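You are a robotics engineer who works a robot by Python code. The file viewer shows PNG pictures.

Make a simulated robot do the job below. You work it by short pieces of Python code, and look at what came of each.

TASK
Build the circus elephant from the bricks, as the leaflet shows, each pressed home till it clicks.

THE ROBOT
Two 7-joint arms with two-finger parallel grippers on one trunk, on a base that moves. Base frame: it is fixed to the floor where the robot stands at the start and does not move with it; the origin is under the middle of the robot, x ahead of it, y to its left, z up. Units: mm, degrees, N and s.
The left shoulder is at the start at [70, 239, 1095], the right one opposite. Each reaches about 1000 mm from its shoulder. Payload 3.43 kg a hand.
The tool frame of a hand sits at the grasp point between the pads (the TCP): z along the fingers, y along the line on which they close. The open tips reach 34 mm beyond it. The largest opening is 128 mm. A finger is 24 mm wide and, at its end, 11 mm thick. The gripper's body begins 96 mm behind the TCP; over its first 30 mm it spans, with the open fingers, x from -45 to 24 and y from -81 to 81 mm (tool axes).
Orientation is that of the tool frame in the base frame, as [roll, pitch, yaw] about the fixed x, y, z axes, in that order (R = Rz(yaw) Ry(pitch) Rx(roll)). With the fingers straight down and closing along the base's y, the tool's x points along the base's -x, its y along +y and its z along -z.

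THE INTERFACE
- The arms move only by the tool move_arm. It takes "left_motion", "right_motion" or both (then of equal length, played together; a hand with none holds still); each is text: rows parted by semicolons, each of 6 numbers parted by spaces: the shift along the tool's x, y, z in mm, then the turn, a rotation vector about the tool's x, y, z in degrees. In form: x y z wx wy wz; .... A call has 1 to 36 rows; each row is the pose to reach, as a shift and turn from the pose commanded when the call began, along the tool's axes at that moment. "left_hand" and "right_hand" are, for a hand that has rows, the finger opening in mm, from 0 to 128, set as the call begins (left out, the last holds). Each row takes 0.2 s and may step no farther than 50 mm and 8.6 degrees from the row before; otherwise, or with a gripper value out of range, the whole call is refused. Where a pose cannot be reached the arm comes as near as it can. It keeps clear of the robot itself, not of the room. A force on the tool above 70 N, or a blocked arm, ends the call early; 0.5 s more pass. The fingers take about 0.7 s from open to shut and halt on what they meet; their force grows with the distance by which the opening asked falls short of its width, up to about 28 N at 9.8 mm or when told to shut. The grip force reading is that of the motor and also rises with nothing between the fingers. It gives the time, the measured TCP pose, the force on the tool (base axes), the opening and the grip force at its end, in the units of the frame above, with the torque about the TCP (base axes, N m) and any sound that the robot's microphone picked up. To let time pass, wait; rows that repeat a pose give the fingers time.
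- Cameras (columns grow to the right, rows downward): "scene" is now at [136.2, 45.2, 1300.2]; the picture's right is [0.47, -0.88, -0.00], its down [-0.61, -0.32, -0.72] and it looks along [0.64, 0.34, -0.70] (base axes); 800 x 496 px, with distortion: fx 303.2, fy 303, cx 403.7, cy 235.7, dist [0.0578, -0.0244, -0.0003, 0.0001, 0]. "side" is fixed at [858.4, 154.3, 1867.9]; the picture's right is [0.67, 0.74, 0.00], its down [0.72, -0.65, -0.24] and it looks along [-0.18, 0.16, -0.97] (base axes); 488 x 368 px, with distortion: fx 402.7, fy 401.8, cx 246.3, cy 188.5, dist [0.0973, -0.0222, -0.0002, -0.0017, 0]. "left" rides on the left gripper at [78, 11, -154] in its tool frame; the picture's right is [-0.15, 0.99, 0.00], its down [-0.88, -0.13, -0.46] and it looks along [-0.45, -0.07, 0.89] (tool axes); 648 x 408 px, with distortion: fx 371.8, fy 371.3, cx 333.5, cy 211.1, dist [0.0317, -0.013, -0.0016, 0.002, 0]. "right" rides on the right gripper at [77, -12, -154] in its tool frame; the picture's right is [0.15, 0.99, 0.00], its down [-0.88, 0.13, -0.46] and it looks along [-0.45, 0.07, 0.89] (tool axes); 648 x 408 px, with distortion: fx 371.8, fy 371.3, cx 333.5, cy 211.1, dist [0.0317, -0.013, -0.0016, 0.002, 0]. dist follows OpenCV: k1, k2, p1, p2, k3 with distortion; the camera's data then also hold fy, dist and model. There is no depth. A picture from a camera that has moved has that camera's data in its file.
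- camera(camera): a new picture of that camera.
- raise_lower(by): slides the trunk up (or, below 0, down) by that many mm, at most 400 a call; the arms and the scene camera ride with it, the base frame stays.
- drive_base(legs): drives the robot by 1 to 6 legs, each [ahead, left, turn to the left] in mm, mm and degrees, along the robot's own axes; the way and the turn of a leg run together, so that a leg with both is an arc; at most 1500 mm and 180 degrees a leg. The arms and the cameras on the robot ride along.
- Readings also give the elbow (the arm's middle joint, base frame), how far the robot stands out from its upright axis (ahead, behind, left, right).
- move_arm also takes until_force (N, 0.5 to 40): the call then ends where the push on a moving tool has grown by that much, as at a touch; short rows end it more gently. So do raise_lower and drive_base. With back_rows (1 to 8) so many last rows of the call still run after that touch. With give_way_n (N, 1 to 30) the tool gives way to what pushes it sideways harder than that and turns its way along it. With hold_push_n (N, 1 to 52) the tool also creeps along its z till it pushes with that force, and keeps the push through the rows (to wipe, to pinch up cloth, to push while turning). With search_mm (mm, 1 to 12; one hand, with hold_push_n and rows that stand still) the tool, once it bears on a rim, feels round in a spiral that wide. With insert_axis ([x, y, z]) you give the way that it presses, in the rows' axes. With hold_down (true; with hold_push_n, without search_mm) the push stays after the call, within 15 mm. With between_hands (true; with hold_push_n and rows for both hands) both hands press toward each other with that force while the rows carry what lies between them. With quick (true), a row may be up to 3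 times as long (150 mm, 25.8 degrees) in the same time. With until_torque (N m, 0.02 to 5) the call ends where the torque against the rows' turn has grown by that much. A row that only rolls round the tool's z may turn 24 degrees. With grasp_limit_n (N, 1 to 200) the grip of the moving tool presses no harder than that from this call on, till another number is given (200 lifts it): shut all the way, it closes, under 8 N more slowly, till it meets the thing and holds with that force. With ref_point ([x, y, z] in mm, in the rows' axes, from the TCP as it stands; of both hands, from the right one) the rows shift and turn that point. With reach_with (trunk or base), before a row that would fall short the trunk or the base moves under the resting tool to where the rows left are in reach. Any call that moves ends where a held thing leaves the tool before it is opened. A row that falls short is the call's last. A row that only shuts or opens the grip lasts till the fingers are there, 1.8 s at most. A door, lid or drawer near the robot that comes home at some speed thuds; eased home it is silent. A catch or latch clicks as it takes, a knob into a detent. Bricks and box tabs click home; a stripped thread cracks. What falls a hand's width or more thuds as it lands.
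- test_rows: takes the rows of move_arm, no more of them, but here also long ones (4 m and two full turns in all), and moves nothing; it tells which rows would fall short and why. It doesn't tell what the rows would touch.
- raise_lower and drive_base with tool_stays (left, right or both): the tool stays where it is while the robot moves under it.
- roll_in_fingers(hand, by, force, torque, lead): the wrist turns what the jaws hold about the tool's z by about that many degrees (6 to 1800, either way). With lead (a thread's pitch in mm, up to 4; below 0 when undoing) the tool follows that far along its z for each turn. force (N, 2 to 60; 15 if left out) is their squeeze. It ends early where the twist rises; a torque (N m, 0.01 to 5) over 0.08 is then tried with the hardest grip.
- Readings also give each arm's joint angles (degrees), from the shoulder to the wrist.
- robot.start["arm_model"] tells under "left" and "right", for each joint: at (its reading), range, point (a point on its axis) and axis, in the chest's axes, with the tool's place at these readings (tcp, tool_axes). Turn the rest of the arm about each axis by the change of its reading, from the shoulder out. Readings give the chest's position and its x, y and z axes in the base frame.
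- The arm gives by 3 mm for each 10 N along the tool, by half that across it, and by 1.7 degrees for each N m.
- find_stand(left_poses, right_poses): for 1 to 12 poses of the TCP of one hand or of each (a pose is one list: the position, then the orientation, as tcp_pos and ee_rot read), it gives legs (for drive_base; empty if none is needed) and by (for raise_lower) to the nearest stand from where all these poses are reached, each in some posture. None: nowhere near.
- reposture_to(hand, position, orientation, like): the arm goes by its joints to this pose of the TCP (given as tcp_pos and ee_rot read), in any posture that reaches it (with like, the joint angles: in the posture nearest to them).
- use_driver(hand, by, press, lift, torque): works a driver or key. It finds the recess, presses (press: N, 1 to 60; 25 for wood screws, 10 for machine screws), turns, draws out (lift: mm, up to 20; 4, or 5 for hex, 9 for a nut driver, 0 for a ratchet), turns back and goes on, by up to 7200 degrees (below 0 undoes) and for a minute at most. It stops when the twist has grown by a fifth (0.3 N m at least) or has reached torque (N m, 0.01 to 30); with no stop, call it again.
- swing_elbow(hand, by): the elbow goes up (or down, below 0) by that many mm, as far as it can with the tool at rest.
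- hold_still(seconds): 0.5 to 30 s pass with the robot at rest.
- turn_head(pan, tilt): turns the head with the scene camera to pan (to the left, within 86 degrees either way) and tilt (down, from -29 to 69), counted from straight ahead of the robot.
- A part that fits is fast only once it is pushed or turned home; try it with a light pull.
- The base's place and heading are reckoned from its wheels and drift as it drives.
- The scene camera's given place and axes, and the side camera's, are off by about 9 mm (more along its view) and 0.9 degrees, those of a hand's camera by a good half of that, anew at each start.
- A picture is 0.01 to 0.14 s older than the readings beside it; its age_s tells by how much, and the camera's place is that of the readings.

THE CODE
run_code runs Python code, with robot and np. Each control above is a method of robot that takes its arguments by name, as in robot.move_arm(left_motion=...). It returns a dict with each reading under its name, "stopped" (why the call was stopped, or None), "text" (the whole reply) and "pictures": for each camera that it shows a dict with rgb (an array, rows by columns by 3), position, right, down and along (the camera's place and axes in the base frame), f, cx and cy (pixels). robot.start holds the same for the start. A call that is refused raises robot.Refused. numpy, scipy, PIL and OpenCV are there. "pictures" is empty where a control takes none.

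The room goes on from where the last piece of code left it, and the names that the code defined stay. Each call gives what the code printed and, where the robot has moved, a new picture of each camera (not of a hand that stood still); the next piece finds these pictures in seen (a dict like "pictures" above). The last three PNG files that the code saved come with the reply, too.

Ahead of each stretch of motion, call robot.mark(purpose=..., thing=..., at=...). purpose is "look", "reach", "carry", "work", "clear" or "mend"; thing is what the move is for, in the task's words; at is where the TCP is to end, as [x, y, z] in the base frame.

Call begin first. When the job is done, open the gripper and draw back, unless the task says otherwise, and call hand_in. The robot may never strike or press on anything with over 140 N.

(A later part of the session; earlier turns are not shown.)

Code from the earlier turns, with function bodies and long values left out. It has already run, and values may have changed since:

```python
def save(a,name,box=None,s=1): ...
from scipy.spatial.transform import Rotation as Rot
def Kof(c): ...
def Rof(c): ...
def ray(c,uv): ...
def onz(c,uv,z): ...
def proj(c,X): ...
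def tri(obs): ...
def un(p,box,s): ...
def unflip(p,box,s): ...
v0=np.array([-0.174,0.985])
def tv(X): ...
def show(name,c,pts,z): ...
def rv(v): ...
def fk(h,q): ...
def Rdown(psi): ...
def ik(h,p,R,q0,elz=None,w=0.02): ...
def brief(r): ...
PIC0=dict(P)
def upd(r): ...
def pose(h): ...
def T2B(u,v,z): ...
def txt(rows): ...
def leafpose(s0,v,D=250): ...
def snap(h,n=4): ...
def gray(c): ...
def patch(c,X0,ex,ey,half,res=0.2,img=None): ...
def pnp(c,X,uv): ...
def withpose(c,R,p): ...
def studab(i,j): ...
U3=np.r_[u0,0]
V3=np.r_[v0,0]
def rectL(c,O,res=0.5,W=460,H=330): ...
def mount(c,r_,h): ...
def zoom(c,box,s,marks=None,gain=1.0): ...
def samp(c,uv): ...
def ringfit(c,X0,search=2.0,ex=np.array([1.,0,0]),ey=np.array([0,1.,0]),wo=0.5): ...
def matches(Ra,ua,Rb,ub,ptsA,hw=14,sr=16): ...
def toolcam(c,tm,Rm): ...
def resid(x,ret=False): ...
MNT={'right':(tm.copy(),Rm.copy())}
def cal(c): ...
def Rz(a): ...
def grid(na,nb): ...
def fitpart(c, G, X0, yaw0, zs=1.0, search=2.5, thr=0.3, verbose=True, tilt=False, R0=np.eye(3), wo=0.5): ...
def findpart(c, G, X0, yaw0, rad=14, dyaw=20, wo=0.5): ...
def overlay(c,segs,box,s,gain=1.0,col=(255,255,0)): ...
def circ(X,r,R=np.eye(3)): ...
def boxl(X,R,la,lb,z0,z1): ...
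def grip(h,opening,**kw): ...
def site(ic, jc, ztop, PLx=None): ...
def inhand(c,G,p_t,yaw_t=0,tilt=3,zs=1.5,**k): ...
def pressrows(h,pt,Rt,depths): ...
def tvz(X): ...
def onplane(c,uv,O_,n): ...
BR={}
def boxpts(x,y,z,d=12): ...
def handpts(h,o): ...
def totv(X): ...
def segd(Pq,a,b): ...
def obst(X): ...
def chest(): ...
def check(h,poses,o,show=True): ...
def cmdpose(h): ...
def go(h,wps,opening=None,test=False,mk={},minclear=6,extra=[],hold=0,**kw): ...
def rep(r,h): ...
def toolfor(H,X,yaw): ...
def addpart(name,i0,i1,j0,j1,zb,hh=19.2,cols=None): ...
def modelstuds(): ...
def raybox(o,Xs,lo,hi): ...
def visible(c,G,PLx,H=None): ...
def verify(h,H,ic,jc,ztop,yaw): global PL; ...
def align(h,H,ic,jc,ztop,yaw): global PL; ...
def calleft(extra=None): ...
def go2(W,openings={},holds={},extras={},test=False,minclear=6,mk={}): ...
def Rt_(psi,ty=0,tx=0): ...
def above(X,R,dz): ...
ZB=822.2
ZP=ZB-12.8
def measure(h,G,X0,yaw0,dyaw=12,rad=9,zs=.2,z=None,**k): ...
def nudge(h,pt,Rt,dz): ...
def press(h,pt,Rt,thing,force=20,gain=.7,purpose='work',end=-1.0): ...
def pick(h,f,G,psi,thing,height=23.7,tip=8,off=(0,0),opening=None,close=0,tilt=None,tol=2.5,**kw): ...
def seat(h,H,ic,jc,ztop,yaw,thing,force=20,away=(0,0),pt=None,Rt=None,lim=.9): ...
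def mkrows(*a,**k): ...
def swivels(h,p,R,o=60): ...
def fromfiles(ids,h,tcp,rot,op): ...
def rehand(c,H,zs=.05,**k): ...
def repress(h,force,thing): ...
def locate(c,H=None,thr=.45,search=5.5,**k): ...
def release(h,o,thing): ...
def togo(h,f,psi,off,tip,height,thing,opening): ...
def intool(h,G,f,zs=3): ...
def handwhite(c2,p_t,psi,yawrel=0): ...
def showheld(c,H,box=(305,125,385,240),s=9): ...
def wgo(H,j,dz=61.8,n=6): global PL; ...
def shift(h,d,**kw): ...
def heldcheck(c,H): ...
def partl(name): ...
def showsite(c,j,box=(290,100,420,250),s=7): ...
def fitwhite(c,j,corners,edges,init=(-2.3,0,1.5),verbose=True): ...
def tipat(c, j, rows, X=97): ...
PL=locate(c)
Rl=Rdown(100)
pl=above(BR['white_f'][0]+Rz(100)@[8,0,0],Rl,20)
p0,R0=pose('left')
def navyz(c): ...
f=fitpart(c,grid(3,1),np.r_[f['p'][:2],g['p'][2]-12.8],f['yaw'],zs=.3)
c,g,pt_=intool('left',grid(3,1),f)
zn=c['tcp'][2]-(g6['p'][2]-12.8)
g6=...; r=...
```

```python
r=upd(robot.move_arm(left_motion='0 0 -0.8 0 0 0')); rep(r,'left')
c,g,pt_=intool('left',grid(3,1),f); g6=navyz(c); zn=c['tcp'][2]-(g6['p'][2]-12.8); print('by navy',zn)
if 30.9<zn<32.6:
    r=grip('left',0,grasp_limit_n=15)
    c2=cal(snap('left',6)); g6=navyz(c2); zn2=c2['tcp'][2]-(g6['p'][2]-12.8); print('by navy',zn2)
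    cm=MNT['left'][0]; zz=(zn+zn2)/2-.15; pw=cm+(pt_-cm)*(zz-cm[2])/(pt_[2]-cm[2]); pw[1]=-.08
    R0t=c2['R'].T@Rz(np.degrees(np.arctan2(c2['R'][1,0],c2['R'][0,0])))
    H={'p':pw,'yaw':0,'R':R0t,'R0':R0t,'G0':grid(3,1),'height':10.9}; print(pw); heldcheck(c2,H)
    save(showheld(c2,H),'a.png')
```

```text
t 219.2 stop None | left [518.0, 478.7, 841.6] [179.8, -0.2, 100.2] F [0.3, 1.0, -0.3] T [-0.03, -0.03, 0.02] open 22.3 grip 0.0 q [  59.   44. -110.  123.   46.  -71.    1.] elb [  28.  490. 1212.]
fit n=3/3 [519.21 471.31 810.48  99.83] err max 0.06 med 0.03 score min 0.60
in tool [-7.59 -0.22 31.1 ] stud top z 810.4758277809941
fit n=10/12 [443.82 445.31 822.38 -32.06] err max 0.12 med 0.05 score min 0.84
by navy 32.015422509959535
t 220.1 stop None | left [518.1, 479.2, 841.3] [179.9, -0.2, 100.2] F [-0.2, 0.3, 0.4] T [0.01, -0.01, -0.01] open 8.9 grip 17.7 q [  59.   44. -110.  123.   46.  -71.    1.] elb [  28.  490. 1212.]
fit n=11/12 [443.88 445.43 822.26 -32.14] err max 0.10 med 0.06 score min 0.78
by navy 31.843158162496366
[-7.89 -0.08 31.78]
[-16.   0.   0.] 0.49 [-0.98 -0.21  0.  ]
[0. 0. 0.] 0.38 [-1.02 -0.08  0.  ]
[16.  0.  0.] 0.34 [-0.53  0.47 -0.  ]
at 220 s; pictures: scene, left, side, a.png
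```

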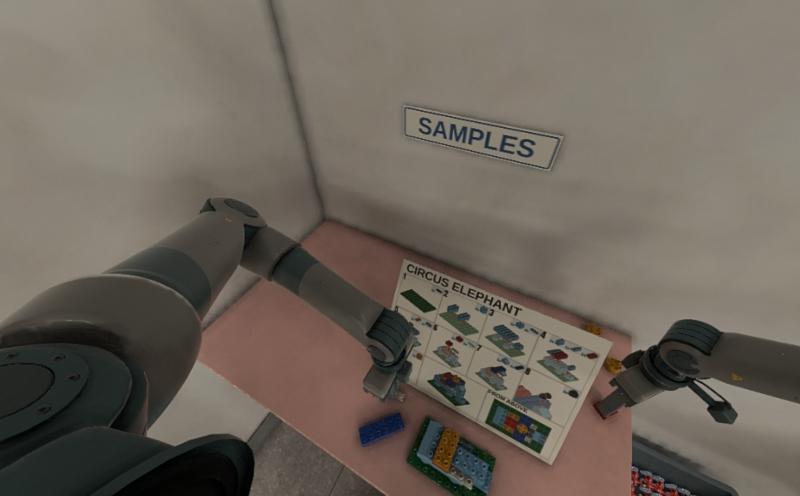

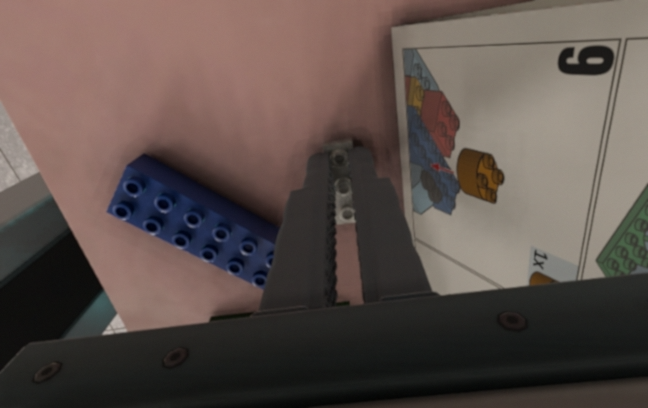

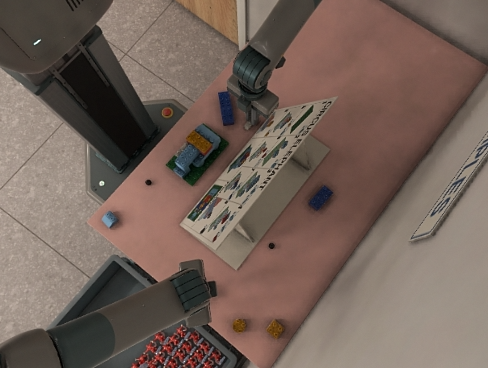

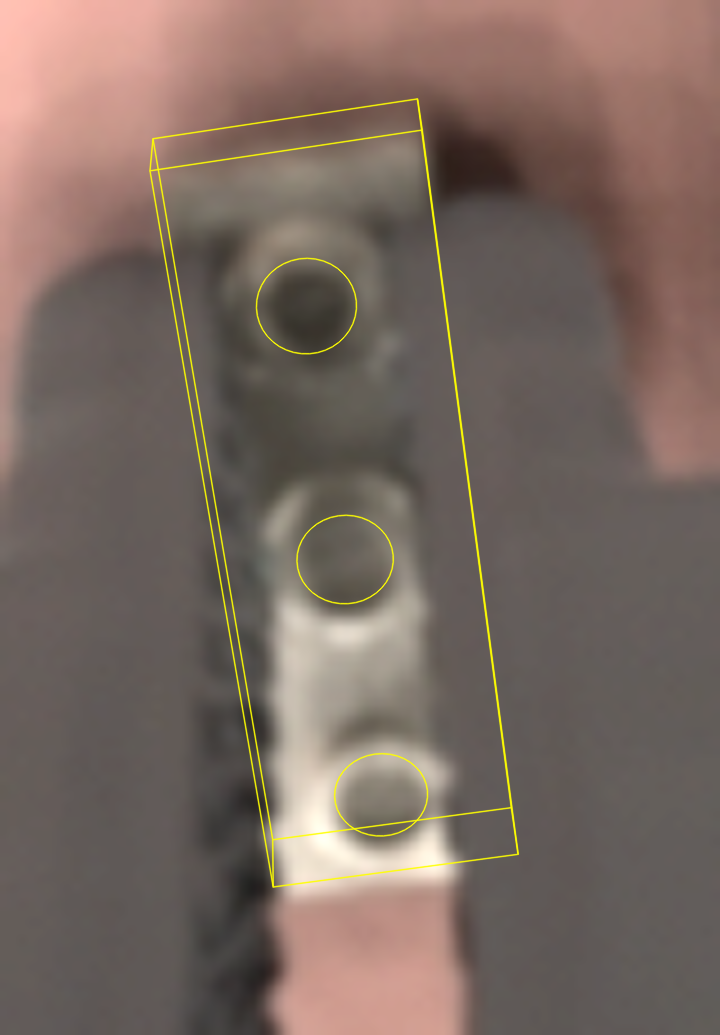

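```python
H['p'][0]-=.65
DZ=57.6+(35.3-H['p'][2])+1.0; print(DZ)
pt,Rt=toolfor(H,site(6+3/16,4+3/16,DZ+5),PL['yaw']+90)
p0,R0=pose('left')
robot.mark(purpose='carry',thing='second white 1x3 tusk plate',at=list(pt))
W=[(p0+[0,0,92]-4*U3,R0,40),(pt+[0,0,30],Rt,22),(pt,Rt)]
r=go('left',W,minclear=8)
c,pt,Rt,e=wgo(H,4,DZ); heldcheck(c,H)
save(showheld(c,H),'a.png')
```

```text
62.120709663772054
clear {'hand-leaflet': (29, 0)} of 8 q end [  61.   18. -105.  124.   54.  -87.   20.] elbow [ 115.  311. 1182.]
t 222.2 stop None | left [521.7, 283.8, 907.8] [179.9, -0.3, 99.8] F [-0.3, 0.6, 0.5] T [0.0, -0.04, 0.0] open 8.8 grip 17.9 q [  61.   17. -105.  124.   54.  -88.   21.] elb [ 114.  312. 1177.]
fit n=22/22 [493.32 298.7  809.83   9.62] err max 0.43 med 0.14 score min 0.59
to go [-1.46  3.87 -4.04] [-0.1  -0.02 -0.18]
[-16.   0.   0.] 0.57 [-0.32 -0.16  0.  ]
[0. 0. 0.] 0.39 [-0.42 -0.02  0.  ]
[16.  0.  0.] 0.36 [ 0.93  0.51 -0.  ]
at 222 s; pictures: scene, left, side, a.png
```

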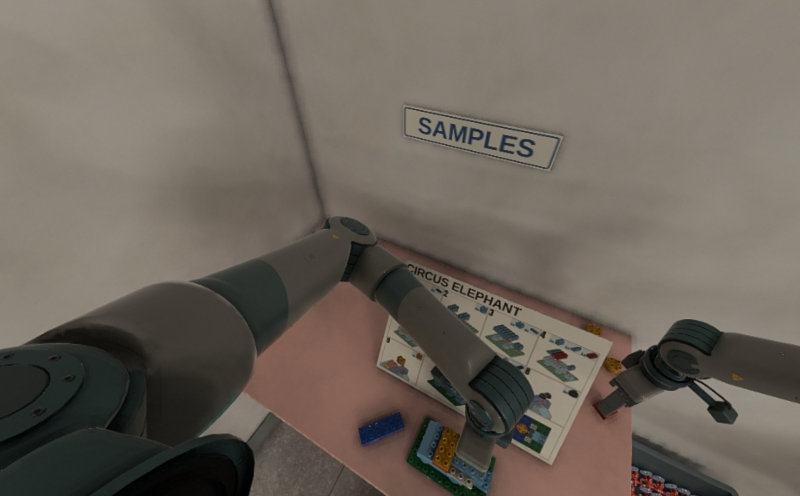

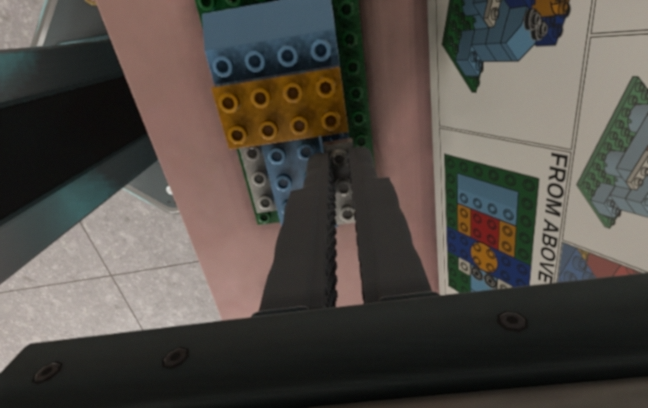

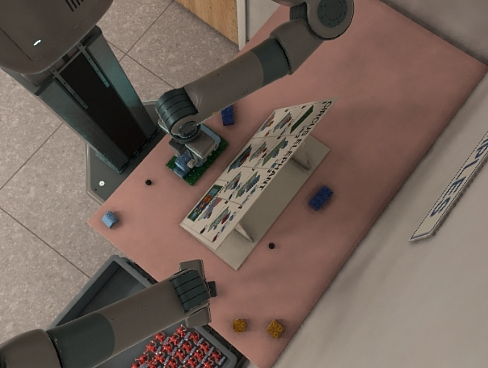

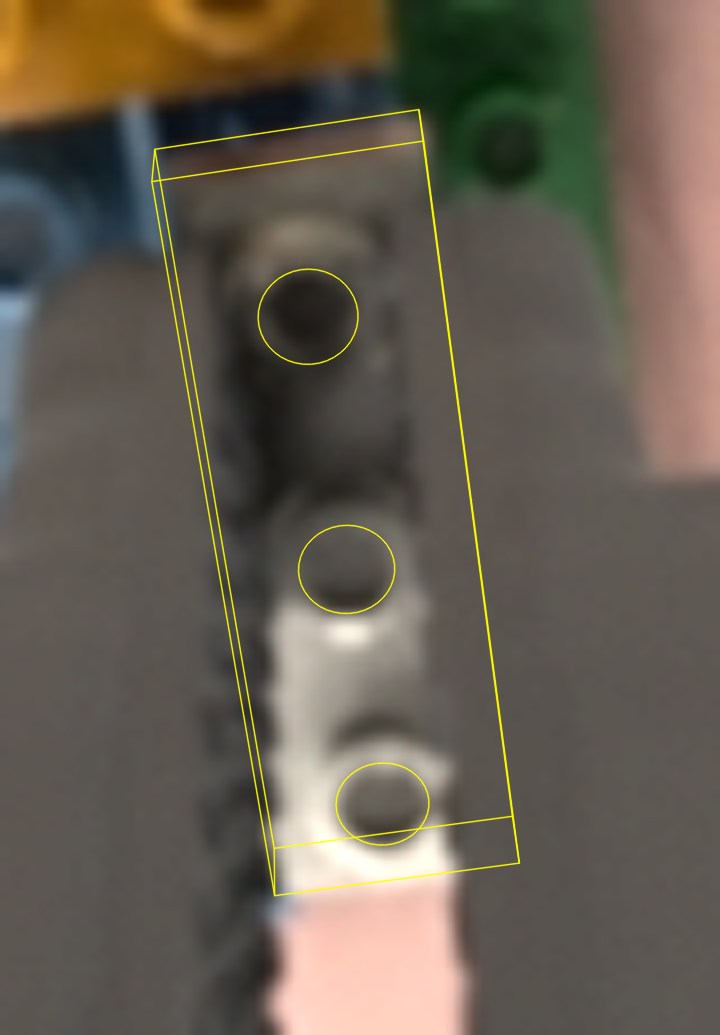

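```python
Rp=Rz(PL['yaw'])
robot.mark(purpose='carry',thing='second white 1x3 tusk plate',at=list(pt))
rows=np.vstack([pressrows('left',pt+Rp@[1.8,-2.6,0],Rt,[1.2]),pressrows('left',pt+Rp@[1.4,-1.6,0],Rt,[0]),pressrows('left',pt+Rp@[.3,-.4,0],Rt,[0]),pressrows('left',pt+Rp@[-.7,.7,0],Rt,[0])])
r=upd(robot.move_arm(left_motion=txt(rows),until_force=5)); rep(r,'left')
c,pt,Rt,e=wgo(H,4,DZ); heldcheck(c,H)
save(showheld(c,H),'a.png')
```

```text
t 223.4 stop None | left [520.5, 286.9, 905.0] [179.9, -0.2, 99.8] F [0.3, 0.0, 0.5] T [-0.04, 0.0, -0.02] open 8.8 grip 17.7 q [  61.   18. -105.  124.   53.  -88.   21.] elb [ 110.  316. 1175.]
fit n=21/21 [494.05 297.59 810.68   9.58] err max 0.49 med 0.17 score min 0.59
to go [-0.28 -0.62 -0.39] [-0.    0.   -0.22]
[-16.   0.   0.] 0.57 [-0.32 -0.17  0.  ]
[0. 0. 0.] 0.37 [-0.4   0.01  0.  ]
[16.  0.  0.] 0.31 [-0.05  0.53 -0.  ]
at 223 s; pictures: scene, left, side, a.png
```

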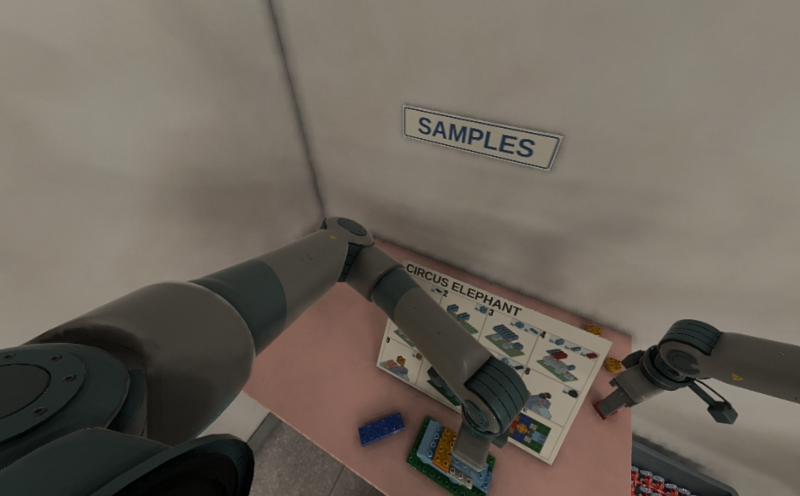

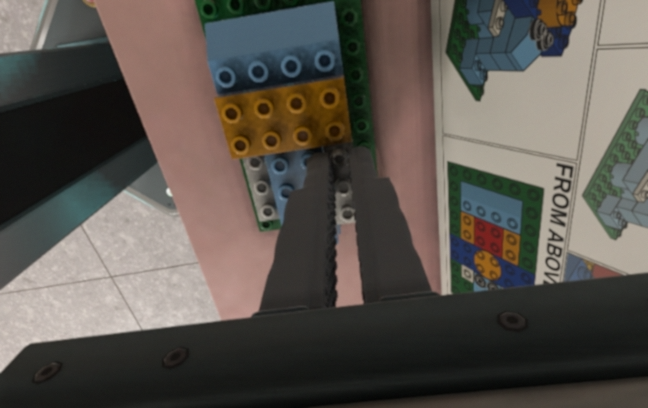

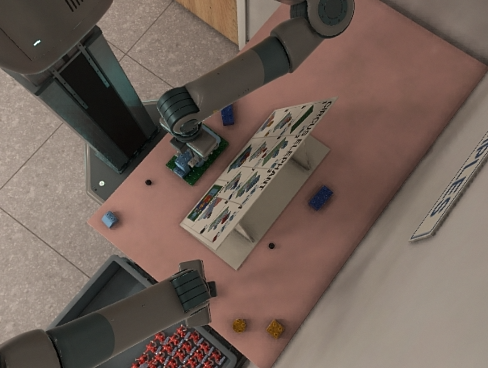

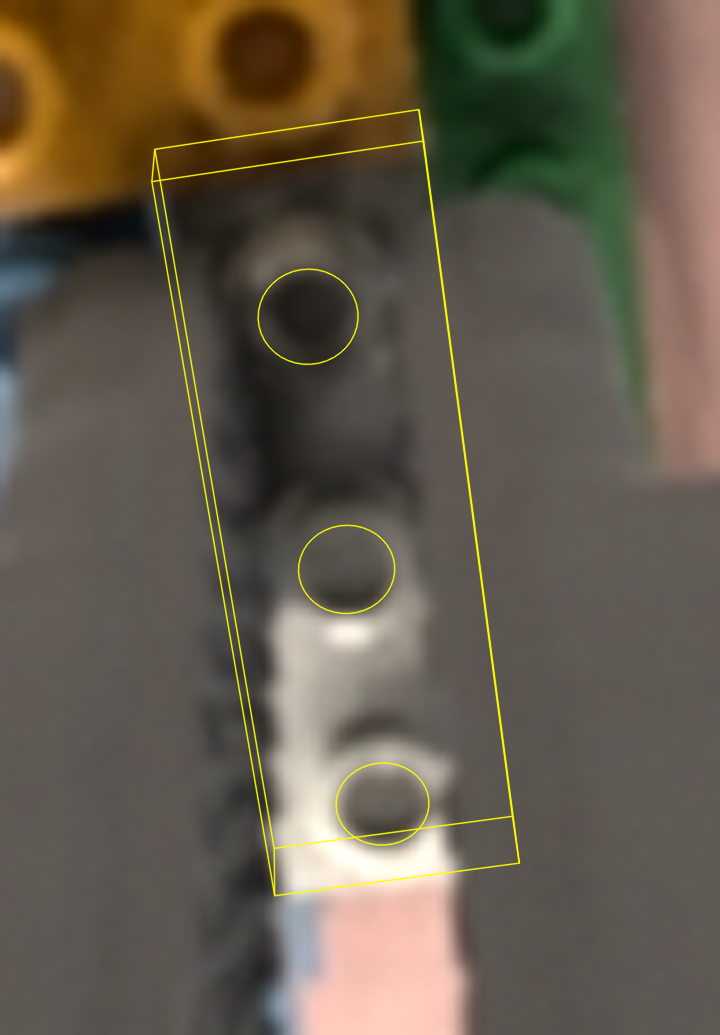

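```python
r=shift('left',[-.9,-.1,0])
c,pt,Rt,e=wgo(H,4,DZ); heldcheck(c,H)
```

```text
t 223.9 stop None | left [520.3, 286.9, 905.1] [179.9, -0.2, 99.8] F [0.2, 0.5, -0.4] T [0.04, 0.01, 0.01] open 8.8 grip 17.7 q [  60.   18. -105.  124.   53.  -88.   21.] elb [ 110.  316. 1175.]
fit n=22/22 [494.18 297.64 810.68   9.58] err max 0.51 med 0.18 score min 0.58
to go [ 0.05 -0.63 -0.49] [-0.    0.   -0.22]
[-16.   0.   0.] 0.56 [-0.33 -0.16  0.  ]
[0. 0. 0.] 0.37 [-0.39  0.01  0.  ]
[16.  0.  0.] 0.3 [ 0.02  0.55 -0.  ]
at 224 s; pictures: scene, side
```

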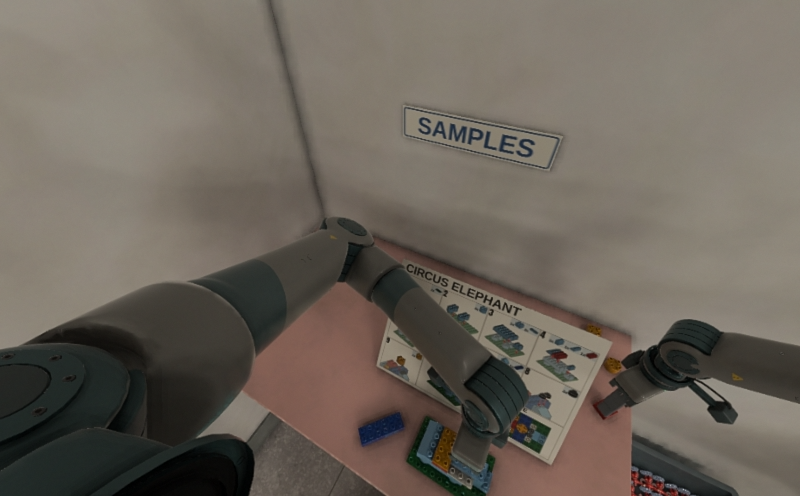

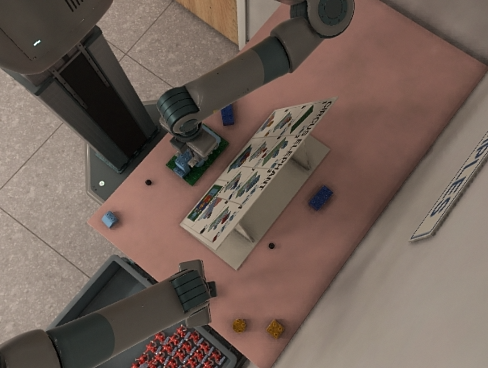

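```python
r=grip('left',18)
c=cal(snap('left',6)); PL=locate(c,H)
save(showsite(c,4,box=(270,100,400,250)),'a.png')
g=fitpart(c,grid(3,1),site(6,4,44.8),PL['yaw']+90,zs=3,search=3.5); print(Rz(PL['yaw']).T@(g['p']-site(6,4,44.8)))
```

```text
t 224.5 stop None | left [518.6, 287.5, 904.5] [-180.0, -0.3, 99.8] F [0.2, 0.7, 0.3] T [0.01, 0.04, -0.02] open 17.7 grip 0.0 q [  60.   18. -105.  124.   53.  -88.   21.] elb [ 112.  315. 1175.]
fit n=21/21 [492.94 298.62 809.49   9.66] err max 0.38 med 0.15 score min 0.53
fit n=3/3 [520.91 276.83 852.18  98.89] err max 0.32 med 0.08 score min 0.34
[-0.08 -2.18 -2.1 ]
at 225 s; pictures: scene, left, side, a.png
```

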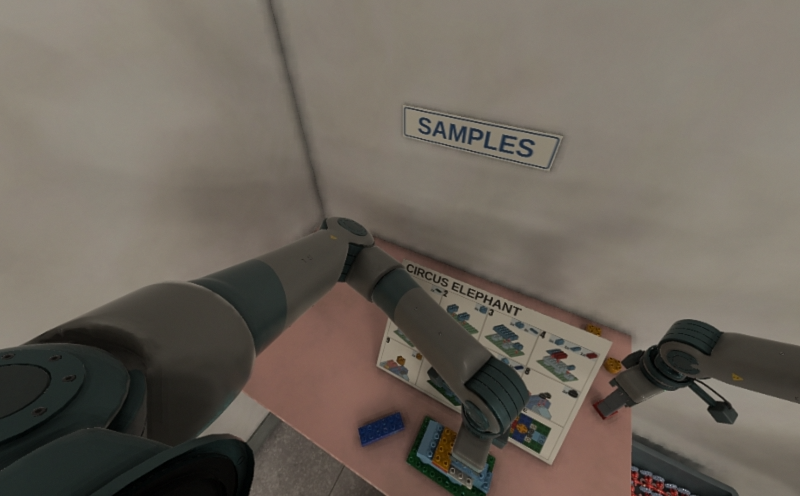

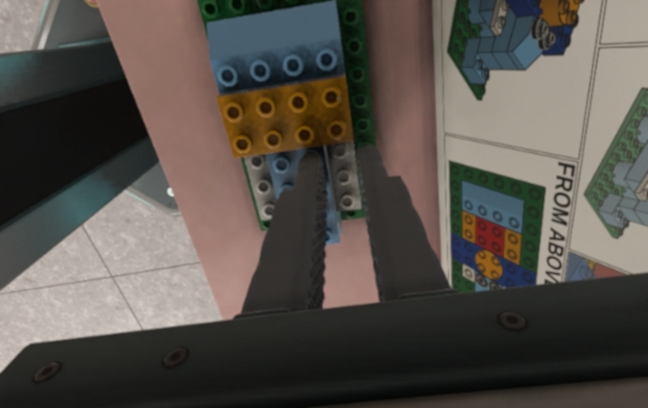

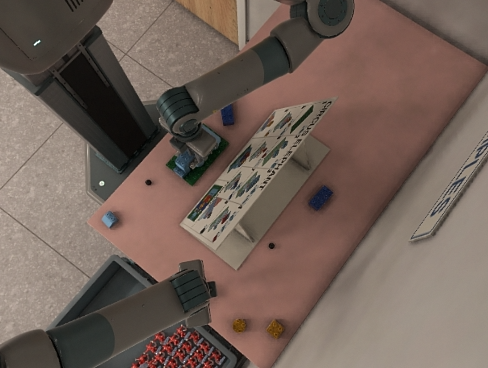

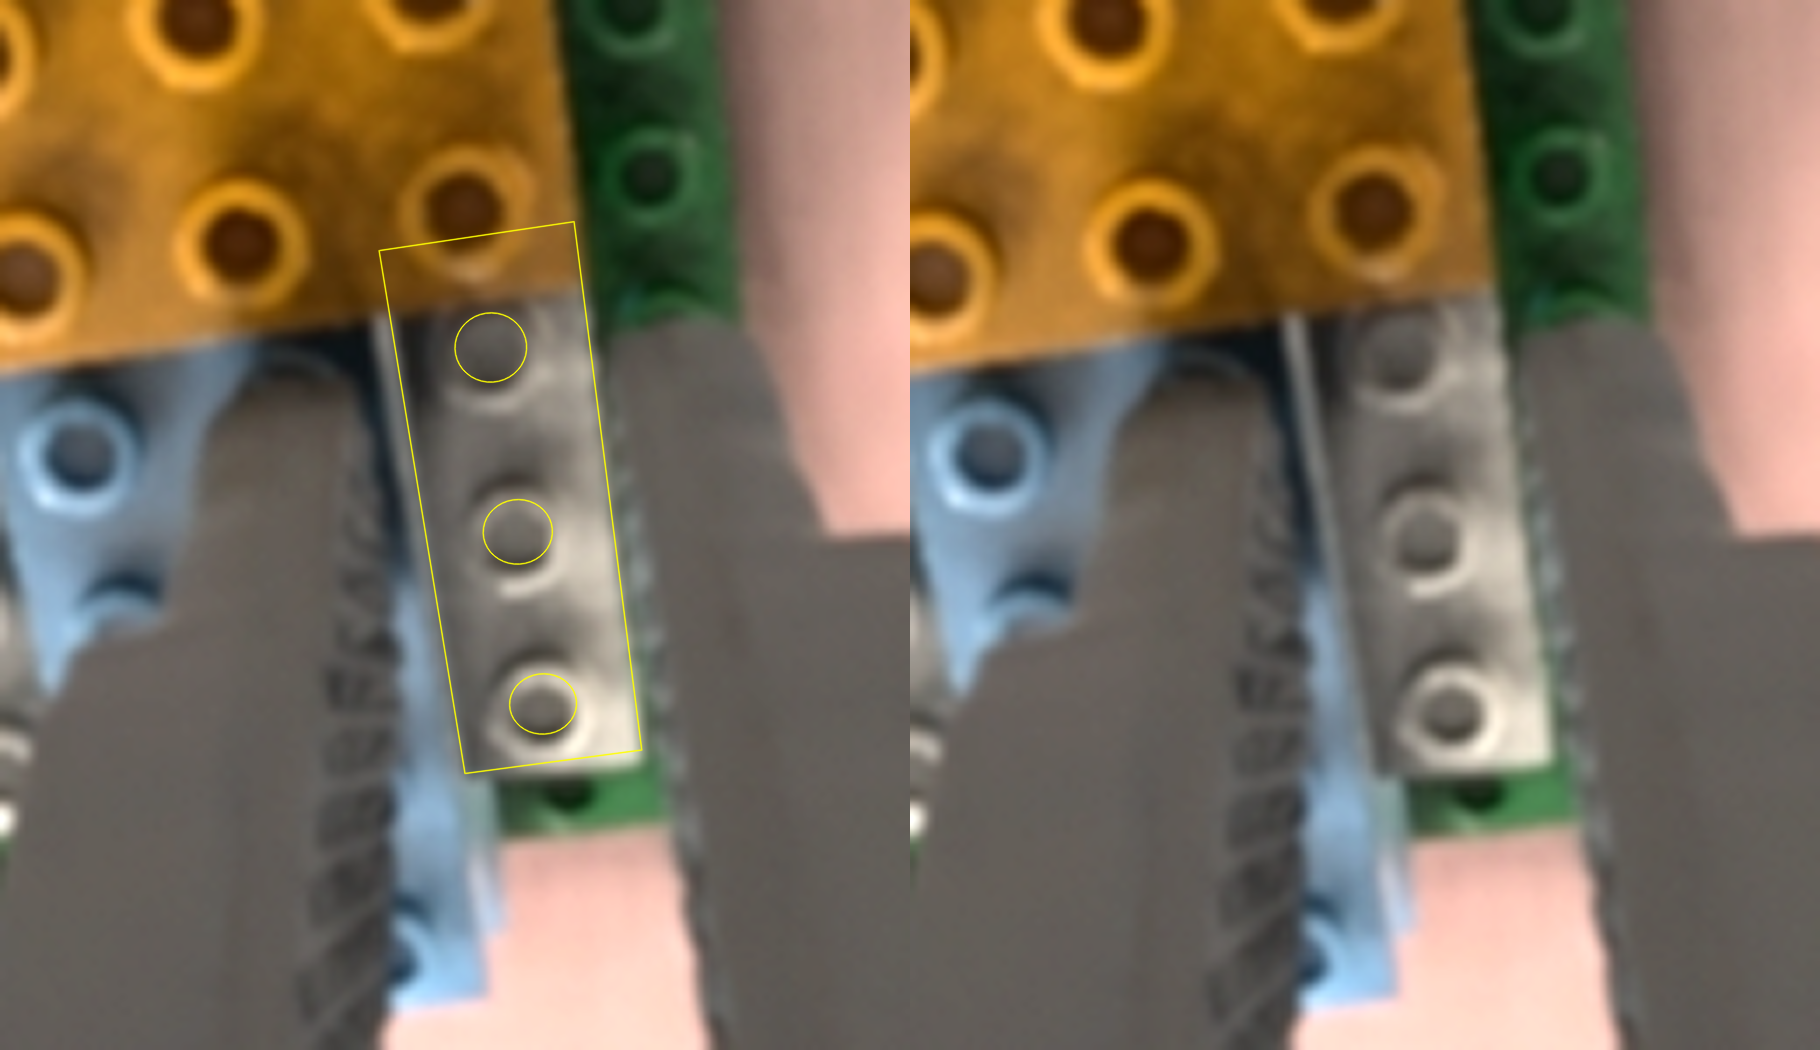

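```python
pp=tipat(c,4,4.6); p0,R0=pose('left')
robot.mark(purpose='work',thing='second white 1x3 tusk plate',at=list(pp))
Rv=Rdown(PL['yaw']+90)
r=upd(robot.move_arm(left_motion=txt(pressrows('left',pp,Rv,[p0[2]-pp[2]+.3]*2)),left_hand=0,grasp_limit_n=200)); rep(r,'left')
c=cal(snap('left',4)); PL=locate(c); pp=tipat(c,4,4.6); print(Rz(PL['yaw']).T@(pp-c['tcp']))
top=c['tcp'][2]-pp[2]
r=upd(robot.move_arm(left_motion=txt(pressrows('left',pp,pose('left')[1],list(np.arange(top-3,5,-3))+list(np.arange(4,-4.6,-1.2))+[-4.4,-.6])),until_force=16,back_rows=1)); rep(r,'left')
c=cal(snap('left',4)); PL=locate(c); pp=tipat(c,4,4.6); print('to seat',Rz(PL['yaw']).T@(pp-c['tcp']))
```

```text
t 225.2 stop None | left [524.5, 287.4, 903.0] [179.9, 0.1, 99.9] F [0.2, 0.1, 0.6] T [0.03, 0.0, -0.02] open 0.0 grip 21.8 q [  61.   18. -105.  124.   53.  -87.   20.] elb [ 113.  316. 1176.]
fit n=24/24 [493.62 298.75 807.83   9.76] err max 0.39 med 0.15 score min 0.67
[  0.09  -0.58 -15.07]
t 228.1 stop None | left [524.4, 285.7, 888.7] [179.7, 0.0, 99.8] F [0.5, 1.0, 3.0] T [0.0, -0.03, 0.0] open 0.0 grip 22.2 q [  60.   18. -106.  122.   52.  -86.   19.] elb [ 110.  315. 1167.]
   >> heard: click
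fit n=22/22 [492.77 298.07 808.46   9.65] err max 0.38 med 0.18 score min 0.64
to seat [-0.51  0.49 -0.14]
at 228 s; pictures: scene, left, side
```

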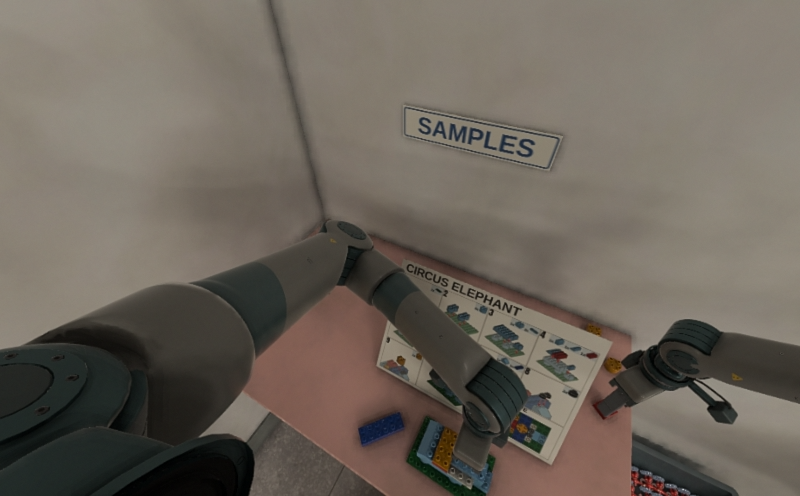

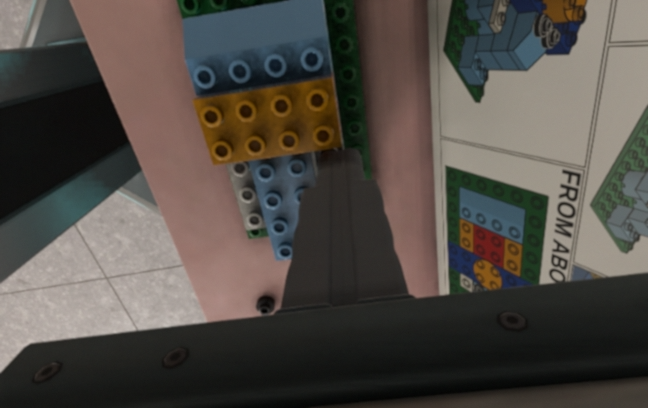

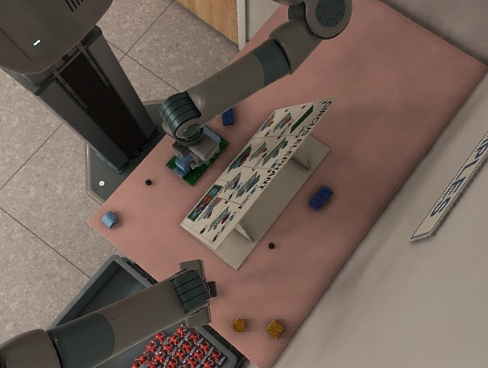

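```python
addpart('white2',5,7,4,4,38.4,6.4); PL['p'][2]=ZP
p0,R0=pose('left')
robot.mark(purpose='clear',thing='second white 1x3 tusk plate',at=list(p0+[0,0,34]))
r=go('left',[(p0+[0,0,4]+1.2*U3,R0,2),(p0+[0,0,36]+3*U3,R0)],mk=dict(step=20))
Rl=Rdown(57.9); pl=above(np.r_[BR['navy6'][0][:2],ZB],Rl,18)
robot.mark(purpose='reach',thing='navy 2x6 ear brick',at=list(pl))
r=go('left',[(pl+[0,0,52],Rdown(62),30),(pl,Rl)],opening=110,extra=[(pl-[0,0,34],Rl)])
c,f=measure('right',grid(2,2),*BR['red22'],zs=.5)
BR['yround']=findpart(c,grid(2,2),np.r_[BR['yround'][0][:2],ZB],BR['yround'][1],rad=7,dyaw=6); print(tvz(BR['yround'][0]),BR['yround'][1])
H=pick('right',f,grid(2,2),270+f['yaw'],'red 2x2 brick')
if H:
    pt,Rt=toolfor(H,site(3.5,2.5,83.2+4.5+6),PL['yaw'])
    print(pt,Rot.from_matrix(Rt).as_euler('xyz',degrees=True))
    p0,R0=pose('right')
    robot.mark(purpose='carry',thing='red 2x2 brick',at=list(pt))
    W=[(p0+[0,0,62]-10*V3,R0,28),(T2B(20,-265,940),Rdown(255),100),(pt+[0,0,26],Rt,22),(pt,Rt)]
    r=go('right',W,minclear=10)
```

```text
clear {'hand-leaflet': (72, 0)} of 3 q end [  62.   18. -103.  125.   56.  -88.   20.] elbow [ 119.  314. 1188.]
t 229.1 stop None | left [526.8, 285.9, 924.3] [179.8, 0.2, 99.9] F [0.5, -0.2, 0.4] T [0.02, 0.02, 0.03] open 0.0 grip 21.7 q [  62.   18. -103.  126.   56.  -89.   21.] elb [ 118.  314. 1188.]
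clear {'hand-leaflet': (41, 0)} of 8 q end [  62.   39. -125.  131.   36.  -71.  -24.] elbow [  52.  461. 1211.]
t 231.0 stop None | left [445.8, 447.5, 876.3] [-180.0, -0.1, 57.3] F [-0.1, -0.9, 0.0] T [0.02, -0.02, 0.02] open 109.7 grip 0.1 q [  66.   40. -124.  136.   39.  -74.  -23.] elb [  59.  466. 1233.]
fit n=4/4 [791.3   78.86 822.63 -31.32] err max 0.15 med 0.06 score min 0.81
[ 368.25 -270.35  822.2 ] 17.0
clear {'hand-leaflet': (22, 0), 'arm-leaflet': (30, 2)} of 3 q end [  78.   33. -124.   91. -103.   51. -163.] elbow [ 117. -480. 1296.]
t 233.0 stop None | right [792.8, 80.6, 842.2] [180.0, 0.2, -121.2] F [0.6, -0.8, -1.2] T [0.0, 0.02, 0.0] open 45.1 grip 0.0 q [  78.   34. -123.   92. -104.   51. -163.] elb [ 115. -481. 1297.]
fit n=4/4 [792.57  80.22 822.63 -31.19] err max 0.06 med 0.04 score min 0.80
offset before closing [0.51 0.   1.26]
t 233.6 stop None | right [792.7, 80.3, 842.2] [179.9, 0.2, -121.2] F [0.0, 0.0, -0.2] T [0.01, -0.05, 0.01] open 30.5 grip 27.6 q [  78.   34. -123.   92. -104.   51. -163.] elb [ 114. -483. 1298.]
fit n=4/4 [   0.51    0.05   19.17 -269.96] err max 0.10 med 0.06 score min 0.77
[490.1  314.29 922.27] [179.9    0.2  -80.27]
clear {'hand-leaflet': (24, 0), 'arm-leaflet': (40, 0)} of 14 q end [  75.    2. -119.  120. -118.   74. -143.] elbow [ 165. -250. 1266.]
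t 236.9 stop None | right [489.7, 315.1, 920.1] [180.0, 0.2, -80.6] F [-0.6, -0.1, -0.6] T [0.03, 0.0, -0.01] open 30.5 grip 28.3 q [  76.    1. -119.  121. -119.   73. -141.] elb [ 166. -246. 1270.]
at 237 s; pictures: scene, right, left, side
```

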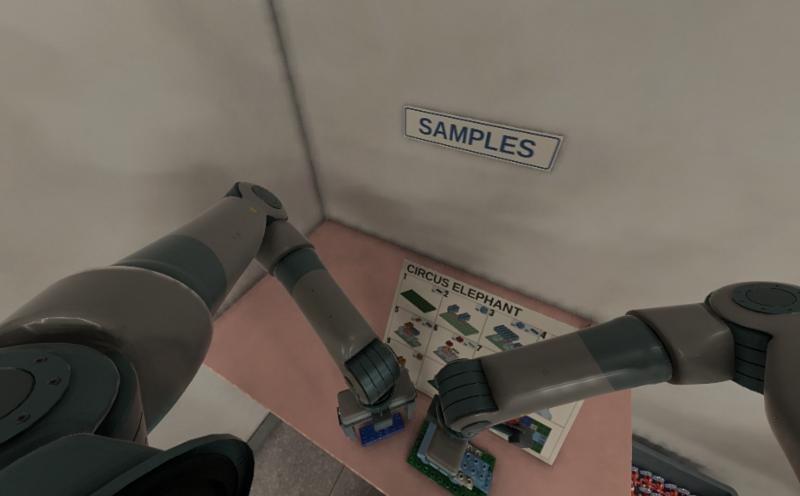

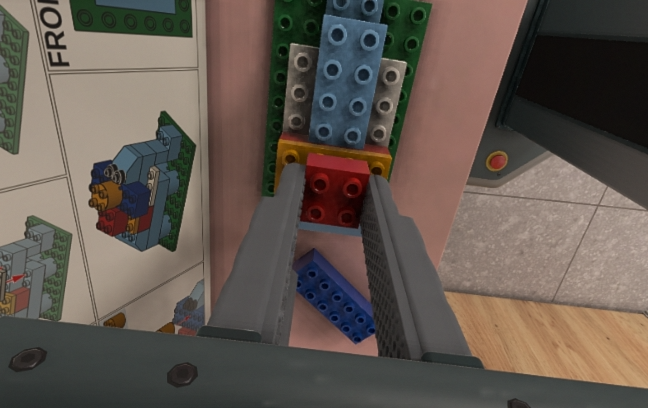

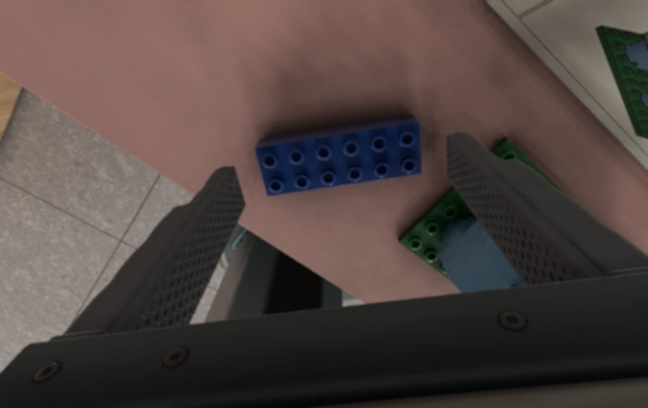

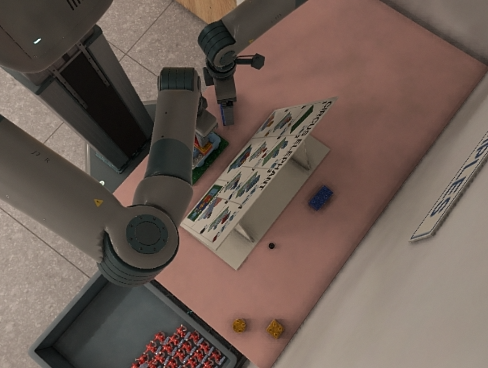

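```python
ok=seat('right',H,3.5,2.5,83.2,0,'red 2x2 brick',force=21); print(ok)
c=cal(snap('right')); g=locate(c,H,tilt=1)
print(np.c_[g['G'],proj(c,g['p']+g['G']@g['R'].T)-g['uv']][np.isclose(g['G'][:,2],44.8)])
```

```text
fit n=4/4 [   0.58    0.16   19.17 -269.99] err max 0.28 med 0.17 score min 0.75
fit n=21/21 [493.69 298.28 809.03   9.64] err max 0.36 med 0.19 score min 0.65
to go (rows,cols,z) [ 1.32 -0.74 -8.69] [-0.02  0.1   0.35]
t 238.4 stop None | right [491.1, 314.5, 918.2] [-180.0, 0.1, -80.0] F [0.2, 0.3, -0.4] T [0.01, -0.02, -0.01] open 30.5 grip 28.0 q [  76.    1. -120.  121. -119.   73. -142.] elb [ 166. -244. 1269.]
fit n=4/4 [   0.57    0.17   19.18 -269.98] err max 0.27 med 0.15 score min 0.76
fit n=23/23 [493.72 298.87 810.     9.73] err max 0.49 med 0.22 score min 0.67
to go (rows,cols,z) [ 0.14  0.65 -5.82] [ 0.08  0.12 -0.17]
t 241.0 stop None | right [490.8, 315.2, 912.6] [-179.9, 0.1, -80.0] F [-1.0, 0.3, 3.1] T [-0.03, -0.13, -0.08] open 30.5 grip 28.0 q [  75.    1. -120.  120. -120.   73. -142.] elb [ 167. -247. 1263.]
   >> heard: click
fit n=4/4 [   0.47    0.19   19.39 -269.98] err max 0.26 med 0.16 score min 0.77
fit n=23/23 [493.64 298.97 809.7    9.66] err max 0.50 med 0.20 score min 0.68
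seat error (rows,cols,z) [-0.22  0.04  0.31] yaw 0.23384239901733395 slip [-0.1   0.01  0.21]
True
fit n=22/22 [493.71 298.96 809.59   9.67  -0.04  -0.12] err max 0.48 med 0.19 score min 0.66
[[-24.    -8.    44.8   -0.35   0.33]
 [-24.   -24.    44.8   -0.17   0.19]
 [-24.   -40.    44.8   -0.17   0.04]
 [ 24.    -8.    44.8    0.37   0.16]
 [ 24.   -24.    44.8    0.29  -0.03]
 [ 24.   -40.    44.8    0.18  -0.06]]
at 241 s; pictures: scene, right, side
```

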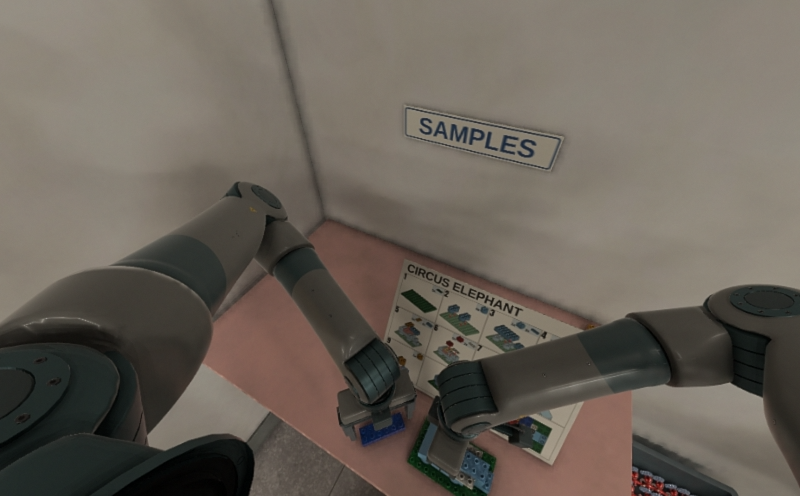

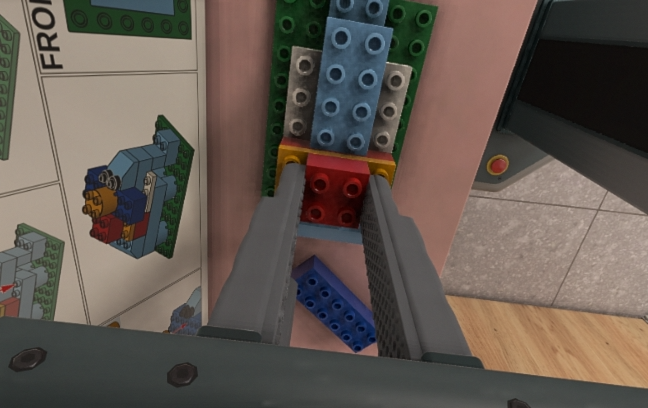

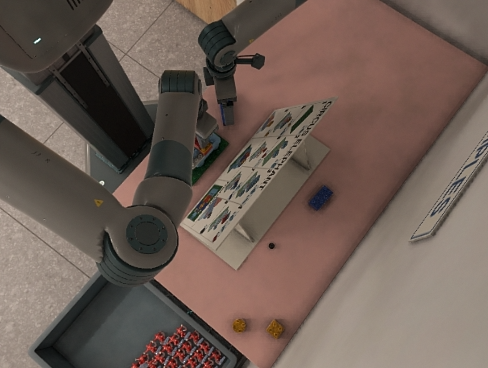

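```python
addpart('red22',3,4,2,3,64)
def fakecam(h,tcp,rot):
    c=dict(PIC0[h]); R=Rot.from_euler('xyz',rot,degrees=True).as_matrix(); t,Rm_=MNT[h]
    return withpose(c,R@Rm_,np.array(tcp)+R@t)
fc=fakecam('right',[498.5,87.4,878.6],[179.7,0,-154.3]); s2=onz(fc,[(245,68),(232,96)],ZB); yw=np.degrees(np.arctan2(*(s2[1]-s2[0])[1::-1]))
print(s2,yw,'slope corner',onz(fc,(196,80),802)); BR['slope2']=(s2.mean(0),yw)
BR['black_f']=(onz(fc,(437.5,179),ZP),0); print(tvz(BR['black_f'][0]))
release('right',45,'red 2x2 brick')
p0,R0=pose('right'); Rr=Rdown(270+yw); pr_=above(BR['slope2'][0]+Rz(yw)@[0,-6,0],Rr,15)
robot.mark(purpose='reach',thing='light-blue 2x2 slope brick',at=list(pr_))
W=[(p0+[0,0,32],R0,15),(T2B(-8,-130,940),Rdown(275+yw/2),50),(pr_+[0,0,20],Rr,18),(pr_,Rr)]
r=go('right',W,extra=[(pr_-[0,0,32],Rr)])
c,f=measure('left',grid(6,2),*BR['navy6'],zs=1)
H=pick('left',f,grid(6,2),90+f['yaw'],'navy 2x6 ear brick',opening=108)
```

```text
[[475.8   17.51 822.2 ]
 [491.9   18.45 822.2 ]] 3.342903054002248 slope corner [501.43  -4.67 802.  ]
[ -54.62 -137.68  809.4 ]
t 241.5 stop None | right [491.0, 314.5, 912.5] [-180.0, 0.0, -80.0] F [-0.2, -0.7, -0.2] T [-0.01, 0.0, 0.01] open 45.3 grip 0.0 q [  75.    1. -120.  120. -119.   73. -142.] elb [ 164. -244. 1263.]
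clear {} of 11 q end [  69.   42. -141.  135. -153.   64. -147.] elbow [  56. -539. 1247.]
t 244.7 stop None | right [483.4, 13.3, 872.3] [179.7, 0.3, -86.8] F [0.6, -0.7, 0.1] T [-0.01, 0.02, -0.03] open 45.3 grip 0.1 q [  65.   49. -131.  140. -150.   71. -154.] elb [  24. -574. 1246.]
fit n=12/12 [442.76 444.86 820.83 -32.11] err max 0.09 med 0.06 score min 0.66
clear {'hand-leaflet': (55, 2)} of 3 q end [  62.   39. -125.  131.   36.  -71.  -24.] elbow [  52.  460. 1212.]
t 245.8 stop None | left [441.8, 445.3, 839.9] [179.9, 0.0, 58.1] F [-0.3, 0.3, 0.1] T [-0.03, 0.0, 0.03] open 108.2 grip 0.1 q [  62.   39. -125.  131.   36.  -72.  -23.] elb [  51.  458. 1208.]
fit n=12/12 [442.39 446.13 821.57 -31.95] err max 0.21 med 0.06 score min 0.69
offset before closing [1.02 0.03 0.03]
t 247.0 stop None | left [442.0, 445.8, 839.5] [180.0, 0.0, 58.1] F [0.3, -0.4, 0.0] T [-0.01, -0.04, 0.02] open 94.7 grip 28.2 q [  62.   39. -125.  131.   36.  -72.  -23.] elb [  50.  458. 1207.]
fit n=12/12 [  1.26   0.04  17.82 -89.9 ] err max 0.24 med 0.04 score min 0.69
at 247 s; pictures: scene, right, left, side
```

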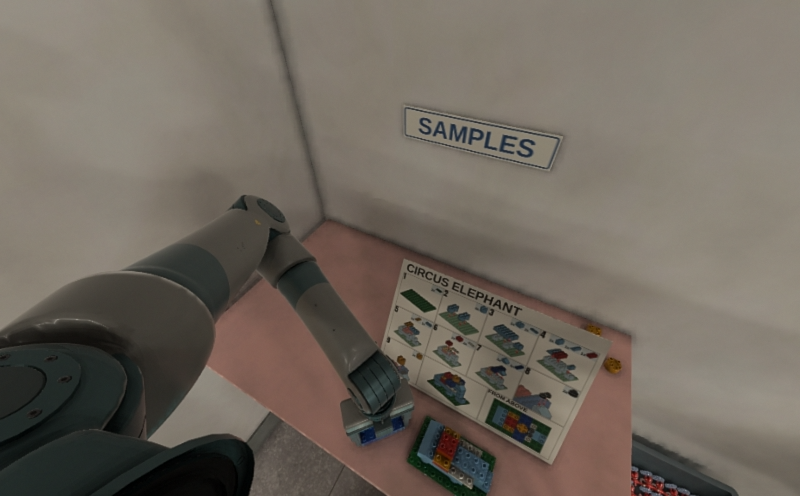

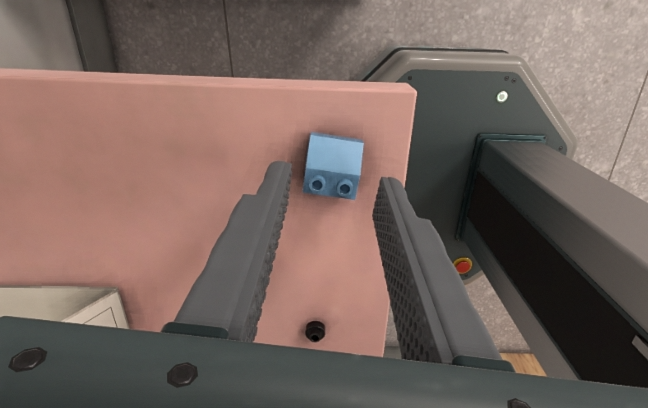

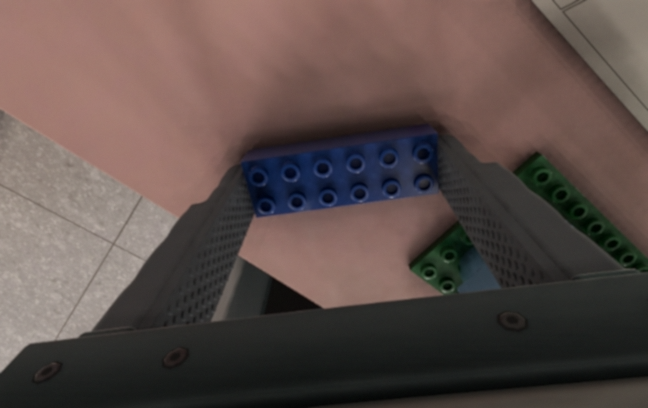

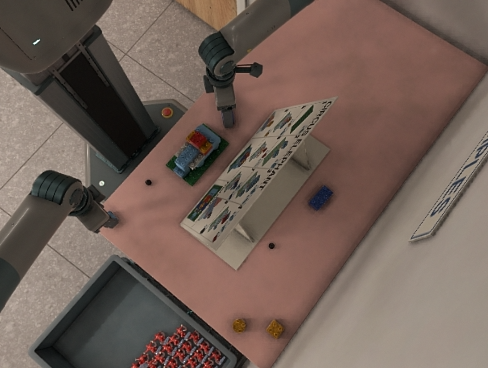

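```python
pt,Rt=toolfor(H,site(5.5+3.5/16,2.5,76.8+4.5+6),PL['yaw'])
print(pt,Rot.from_matrix(Rt).as_euler('xyz',degrees=True))
p0,R0=pose('left')
robot.mark(purpose='carry',thing='navy 2x6 ear brick',at=list(pt))
W=[(T2B(-15,150,958),Rdown(72),55),(np.r_[pt[:2]-2*v0,958],Rt,14),(pt,Rt)]
r=go('left',W,minclear=10)
if r: 
    ok=seat('left',H,5.5,2.5,76.8,0,'navy 2x6 ear brick',force=22,away=(0,-.5)); print(ok)
```

```text
[497.08 278.5  914.52] [-180.     -0.     99.78]
clear {'hand-leaflet': (64, 0)} of 8 q end [  61.   17. -106.  127.   53.  -89.   24.] elbow [ 113.  304. 1178.]
t 249.1 stop None | left [498.2, 276.7, 915.2] [-179.9, 0.2, 99.7] F [0.0, 0.3, 0.6] T [0.02, -0.01, 0.06] open 94.7 grip 28.0 q [  60.   16. -106.  127.   53.  -89.   24.] elb [ 110.  305. 1173.]
fit n=12/12 [  1.41  -0.06  17.66 -89.86] err max 0.39 med 0.17 score min 0.64
fit n=13/13 [494.23 297.78 810.9    9.67] err max 0.69 med 0.21 score min 0.55
to go (rows,cols,z) [-0.31  4.04 -9.84] [ 0.21 -0.06  0.05]
t 249.7 stop None | left [495.4, 280.6, 909.7] [179.8, -0.1, 99.6] F [-0.7, 0.1, -0.2] T [-0.01, 0.03, 0.01] open 94.7 grip 27.8 q [  60.   17. -106.  127.   52.  -90.   24.] elb [ 108.  309. 1174.]
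fit n=12/12 [  1.44  -0.05  17.6  -89.86] err max 0.37 med 0.17 score min 0.65
fit n=11/11 [492.46 298.84 808.93   9.59] err max 0.26 med 0.11 score min 0.67
to go (rows,cols,z) [ 0.2   1.04 -6.37] [-0.13  0.18  0.07]
t 252.5 stop None | left [495.6, 281.0, 903.3] [179.9, -0.1, 99.6] F [-0.3, -0.4, 3.3] T [-0.01, 0.02, 0.01] open 94.7 grip 28.1 q [  59.   17. -107.  127.   51.  -89.   24.] elb [ 108.  307. 1169.]
   >> heard: click
fit n=12/12 [  1.52  -0.04  17.32 -89.83] err max 0.32 med 0.18 score min 0.63
fit n=13/13 [492.77 298.55 809.58   9.64] err max 0.46 med 0.17 score min 0.64
seat error (rows,cols,z) [-0.16 -0.23 -0.4 ] yaw -0.08940115583448005 slip [ 0.08  0.01 -0.28]
True
at 252 s; pictures: scene, left, side
```

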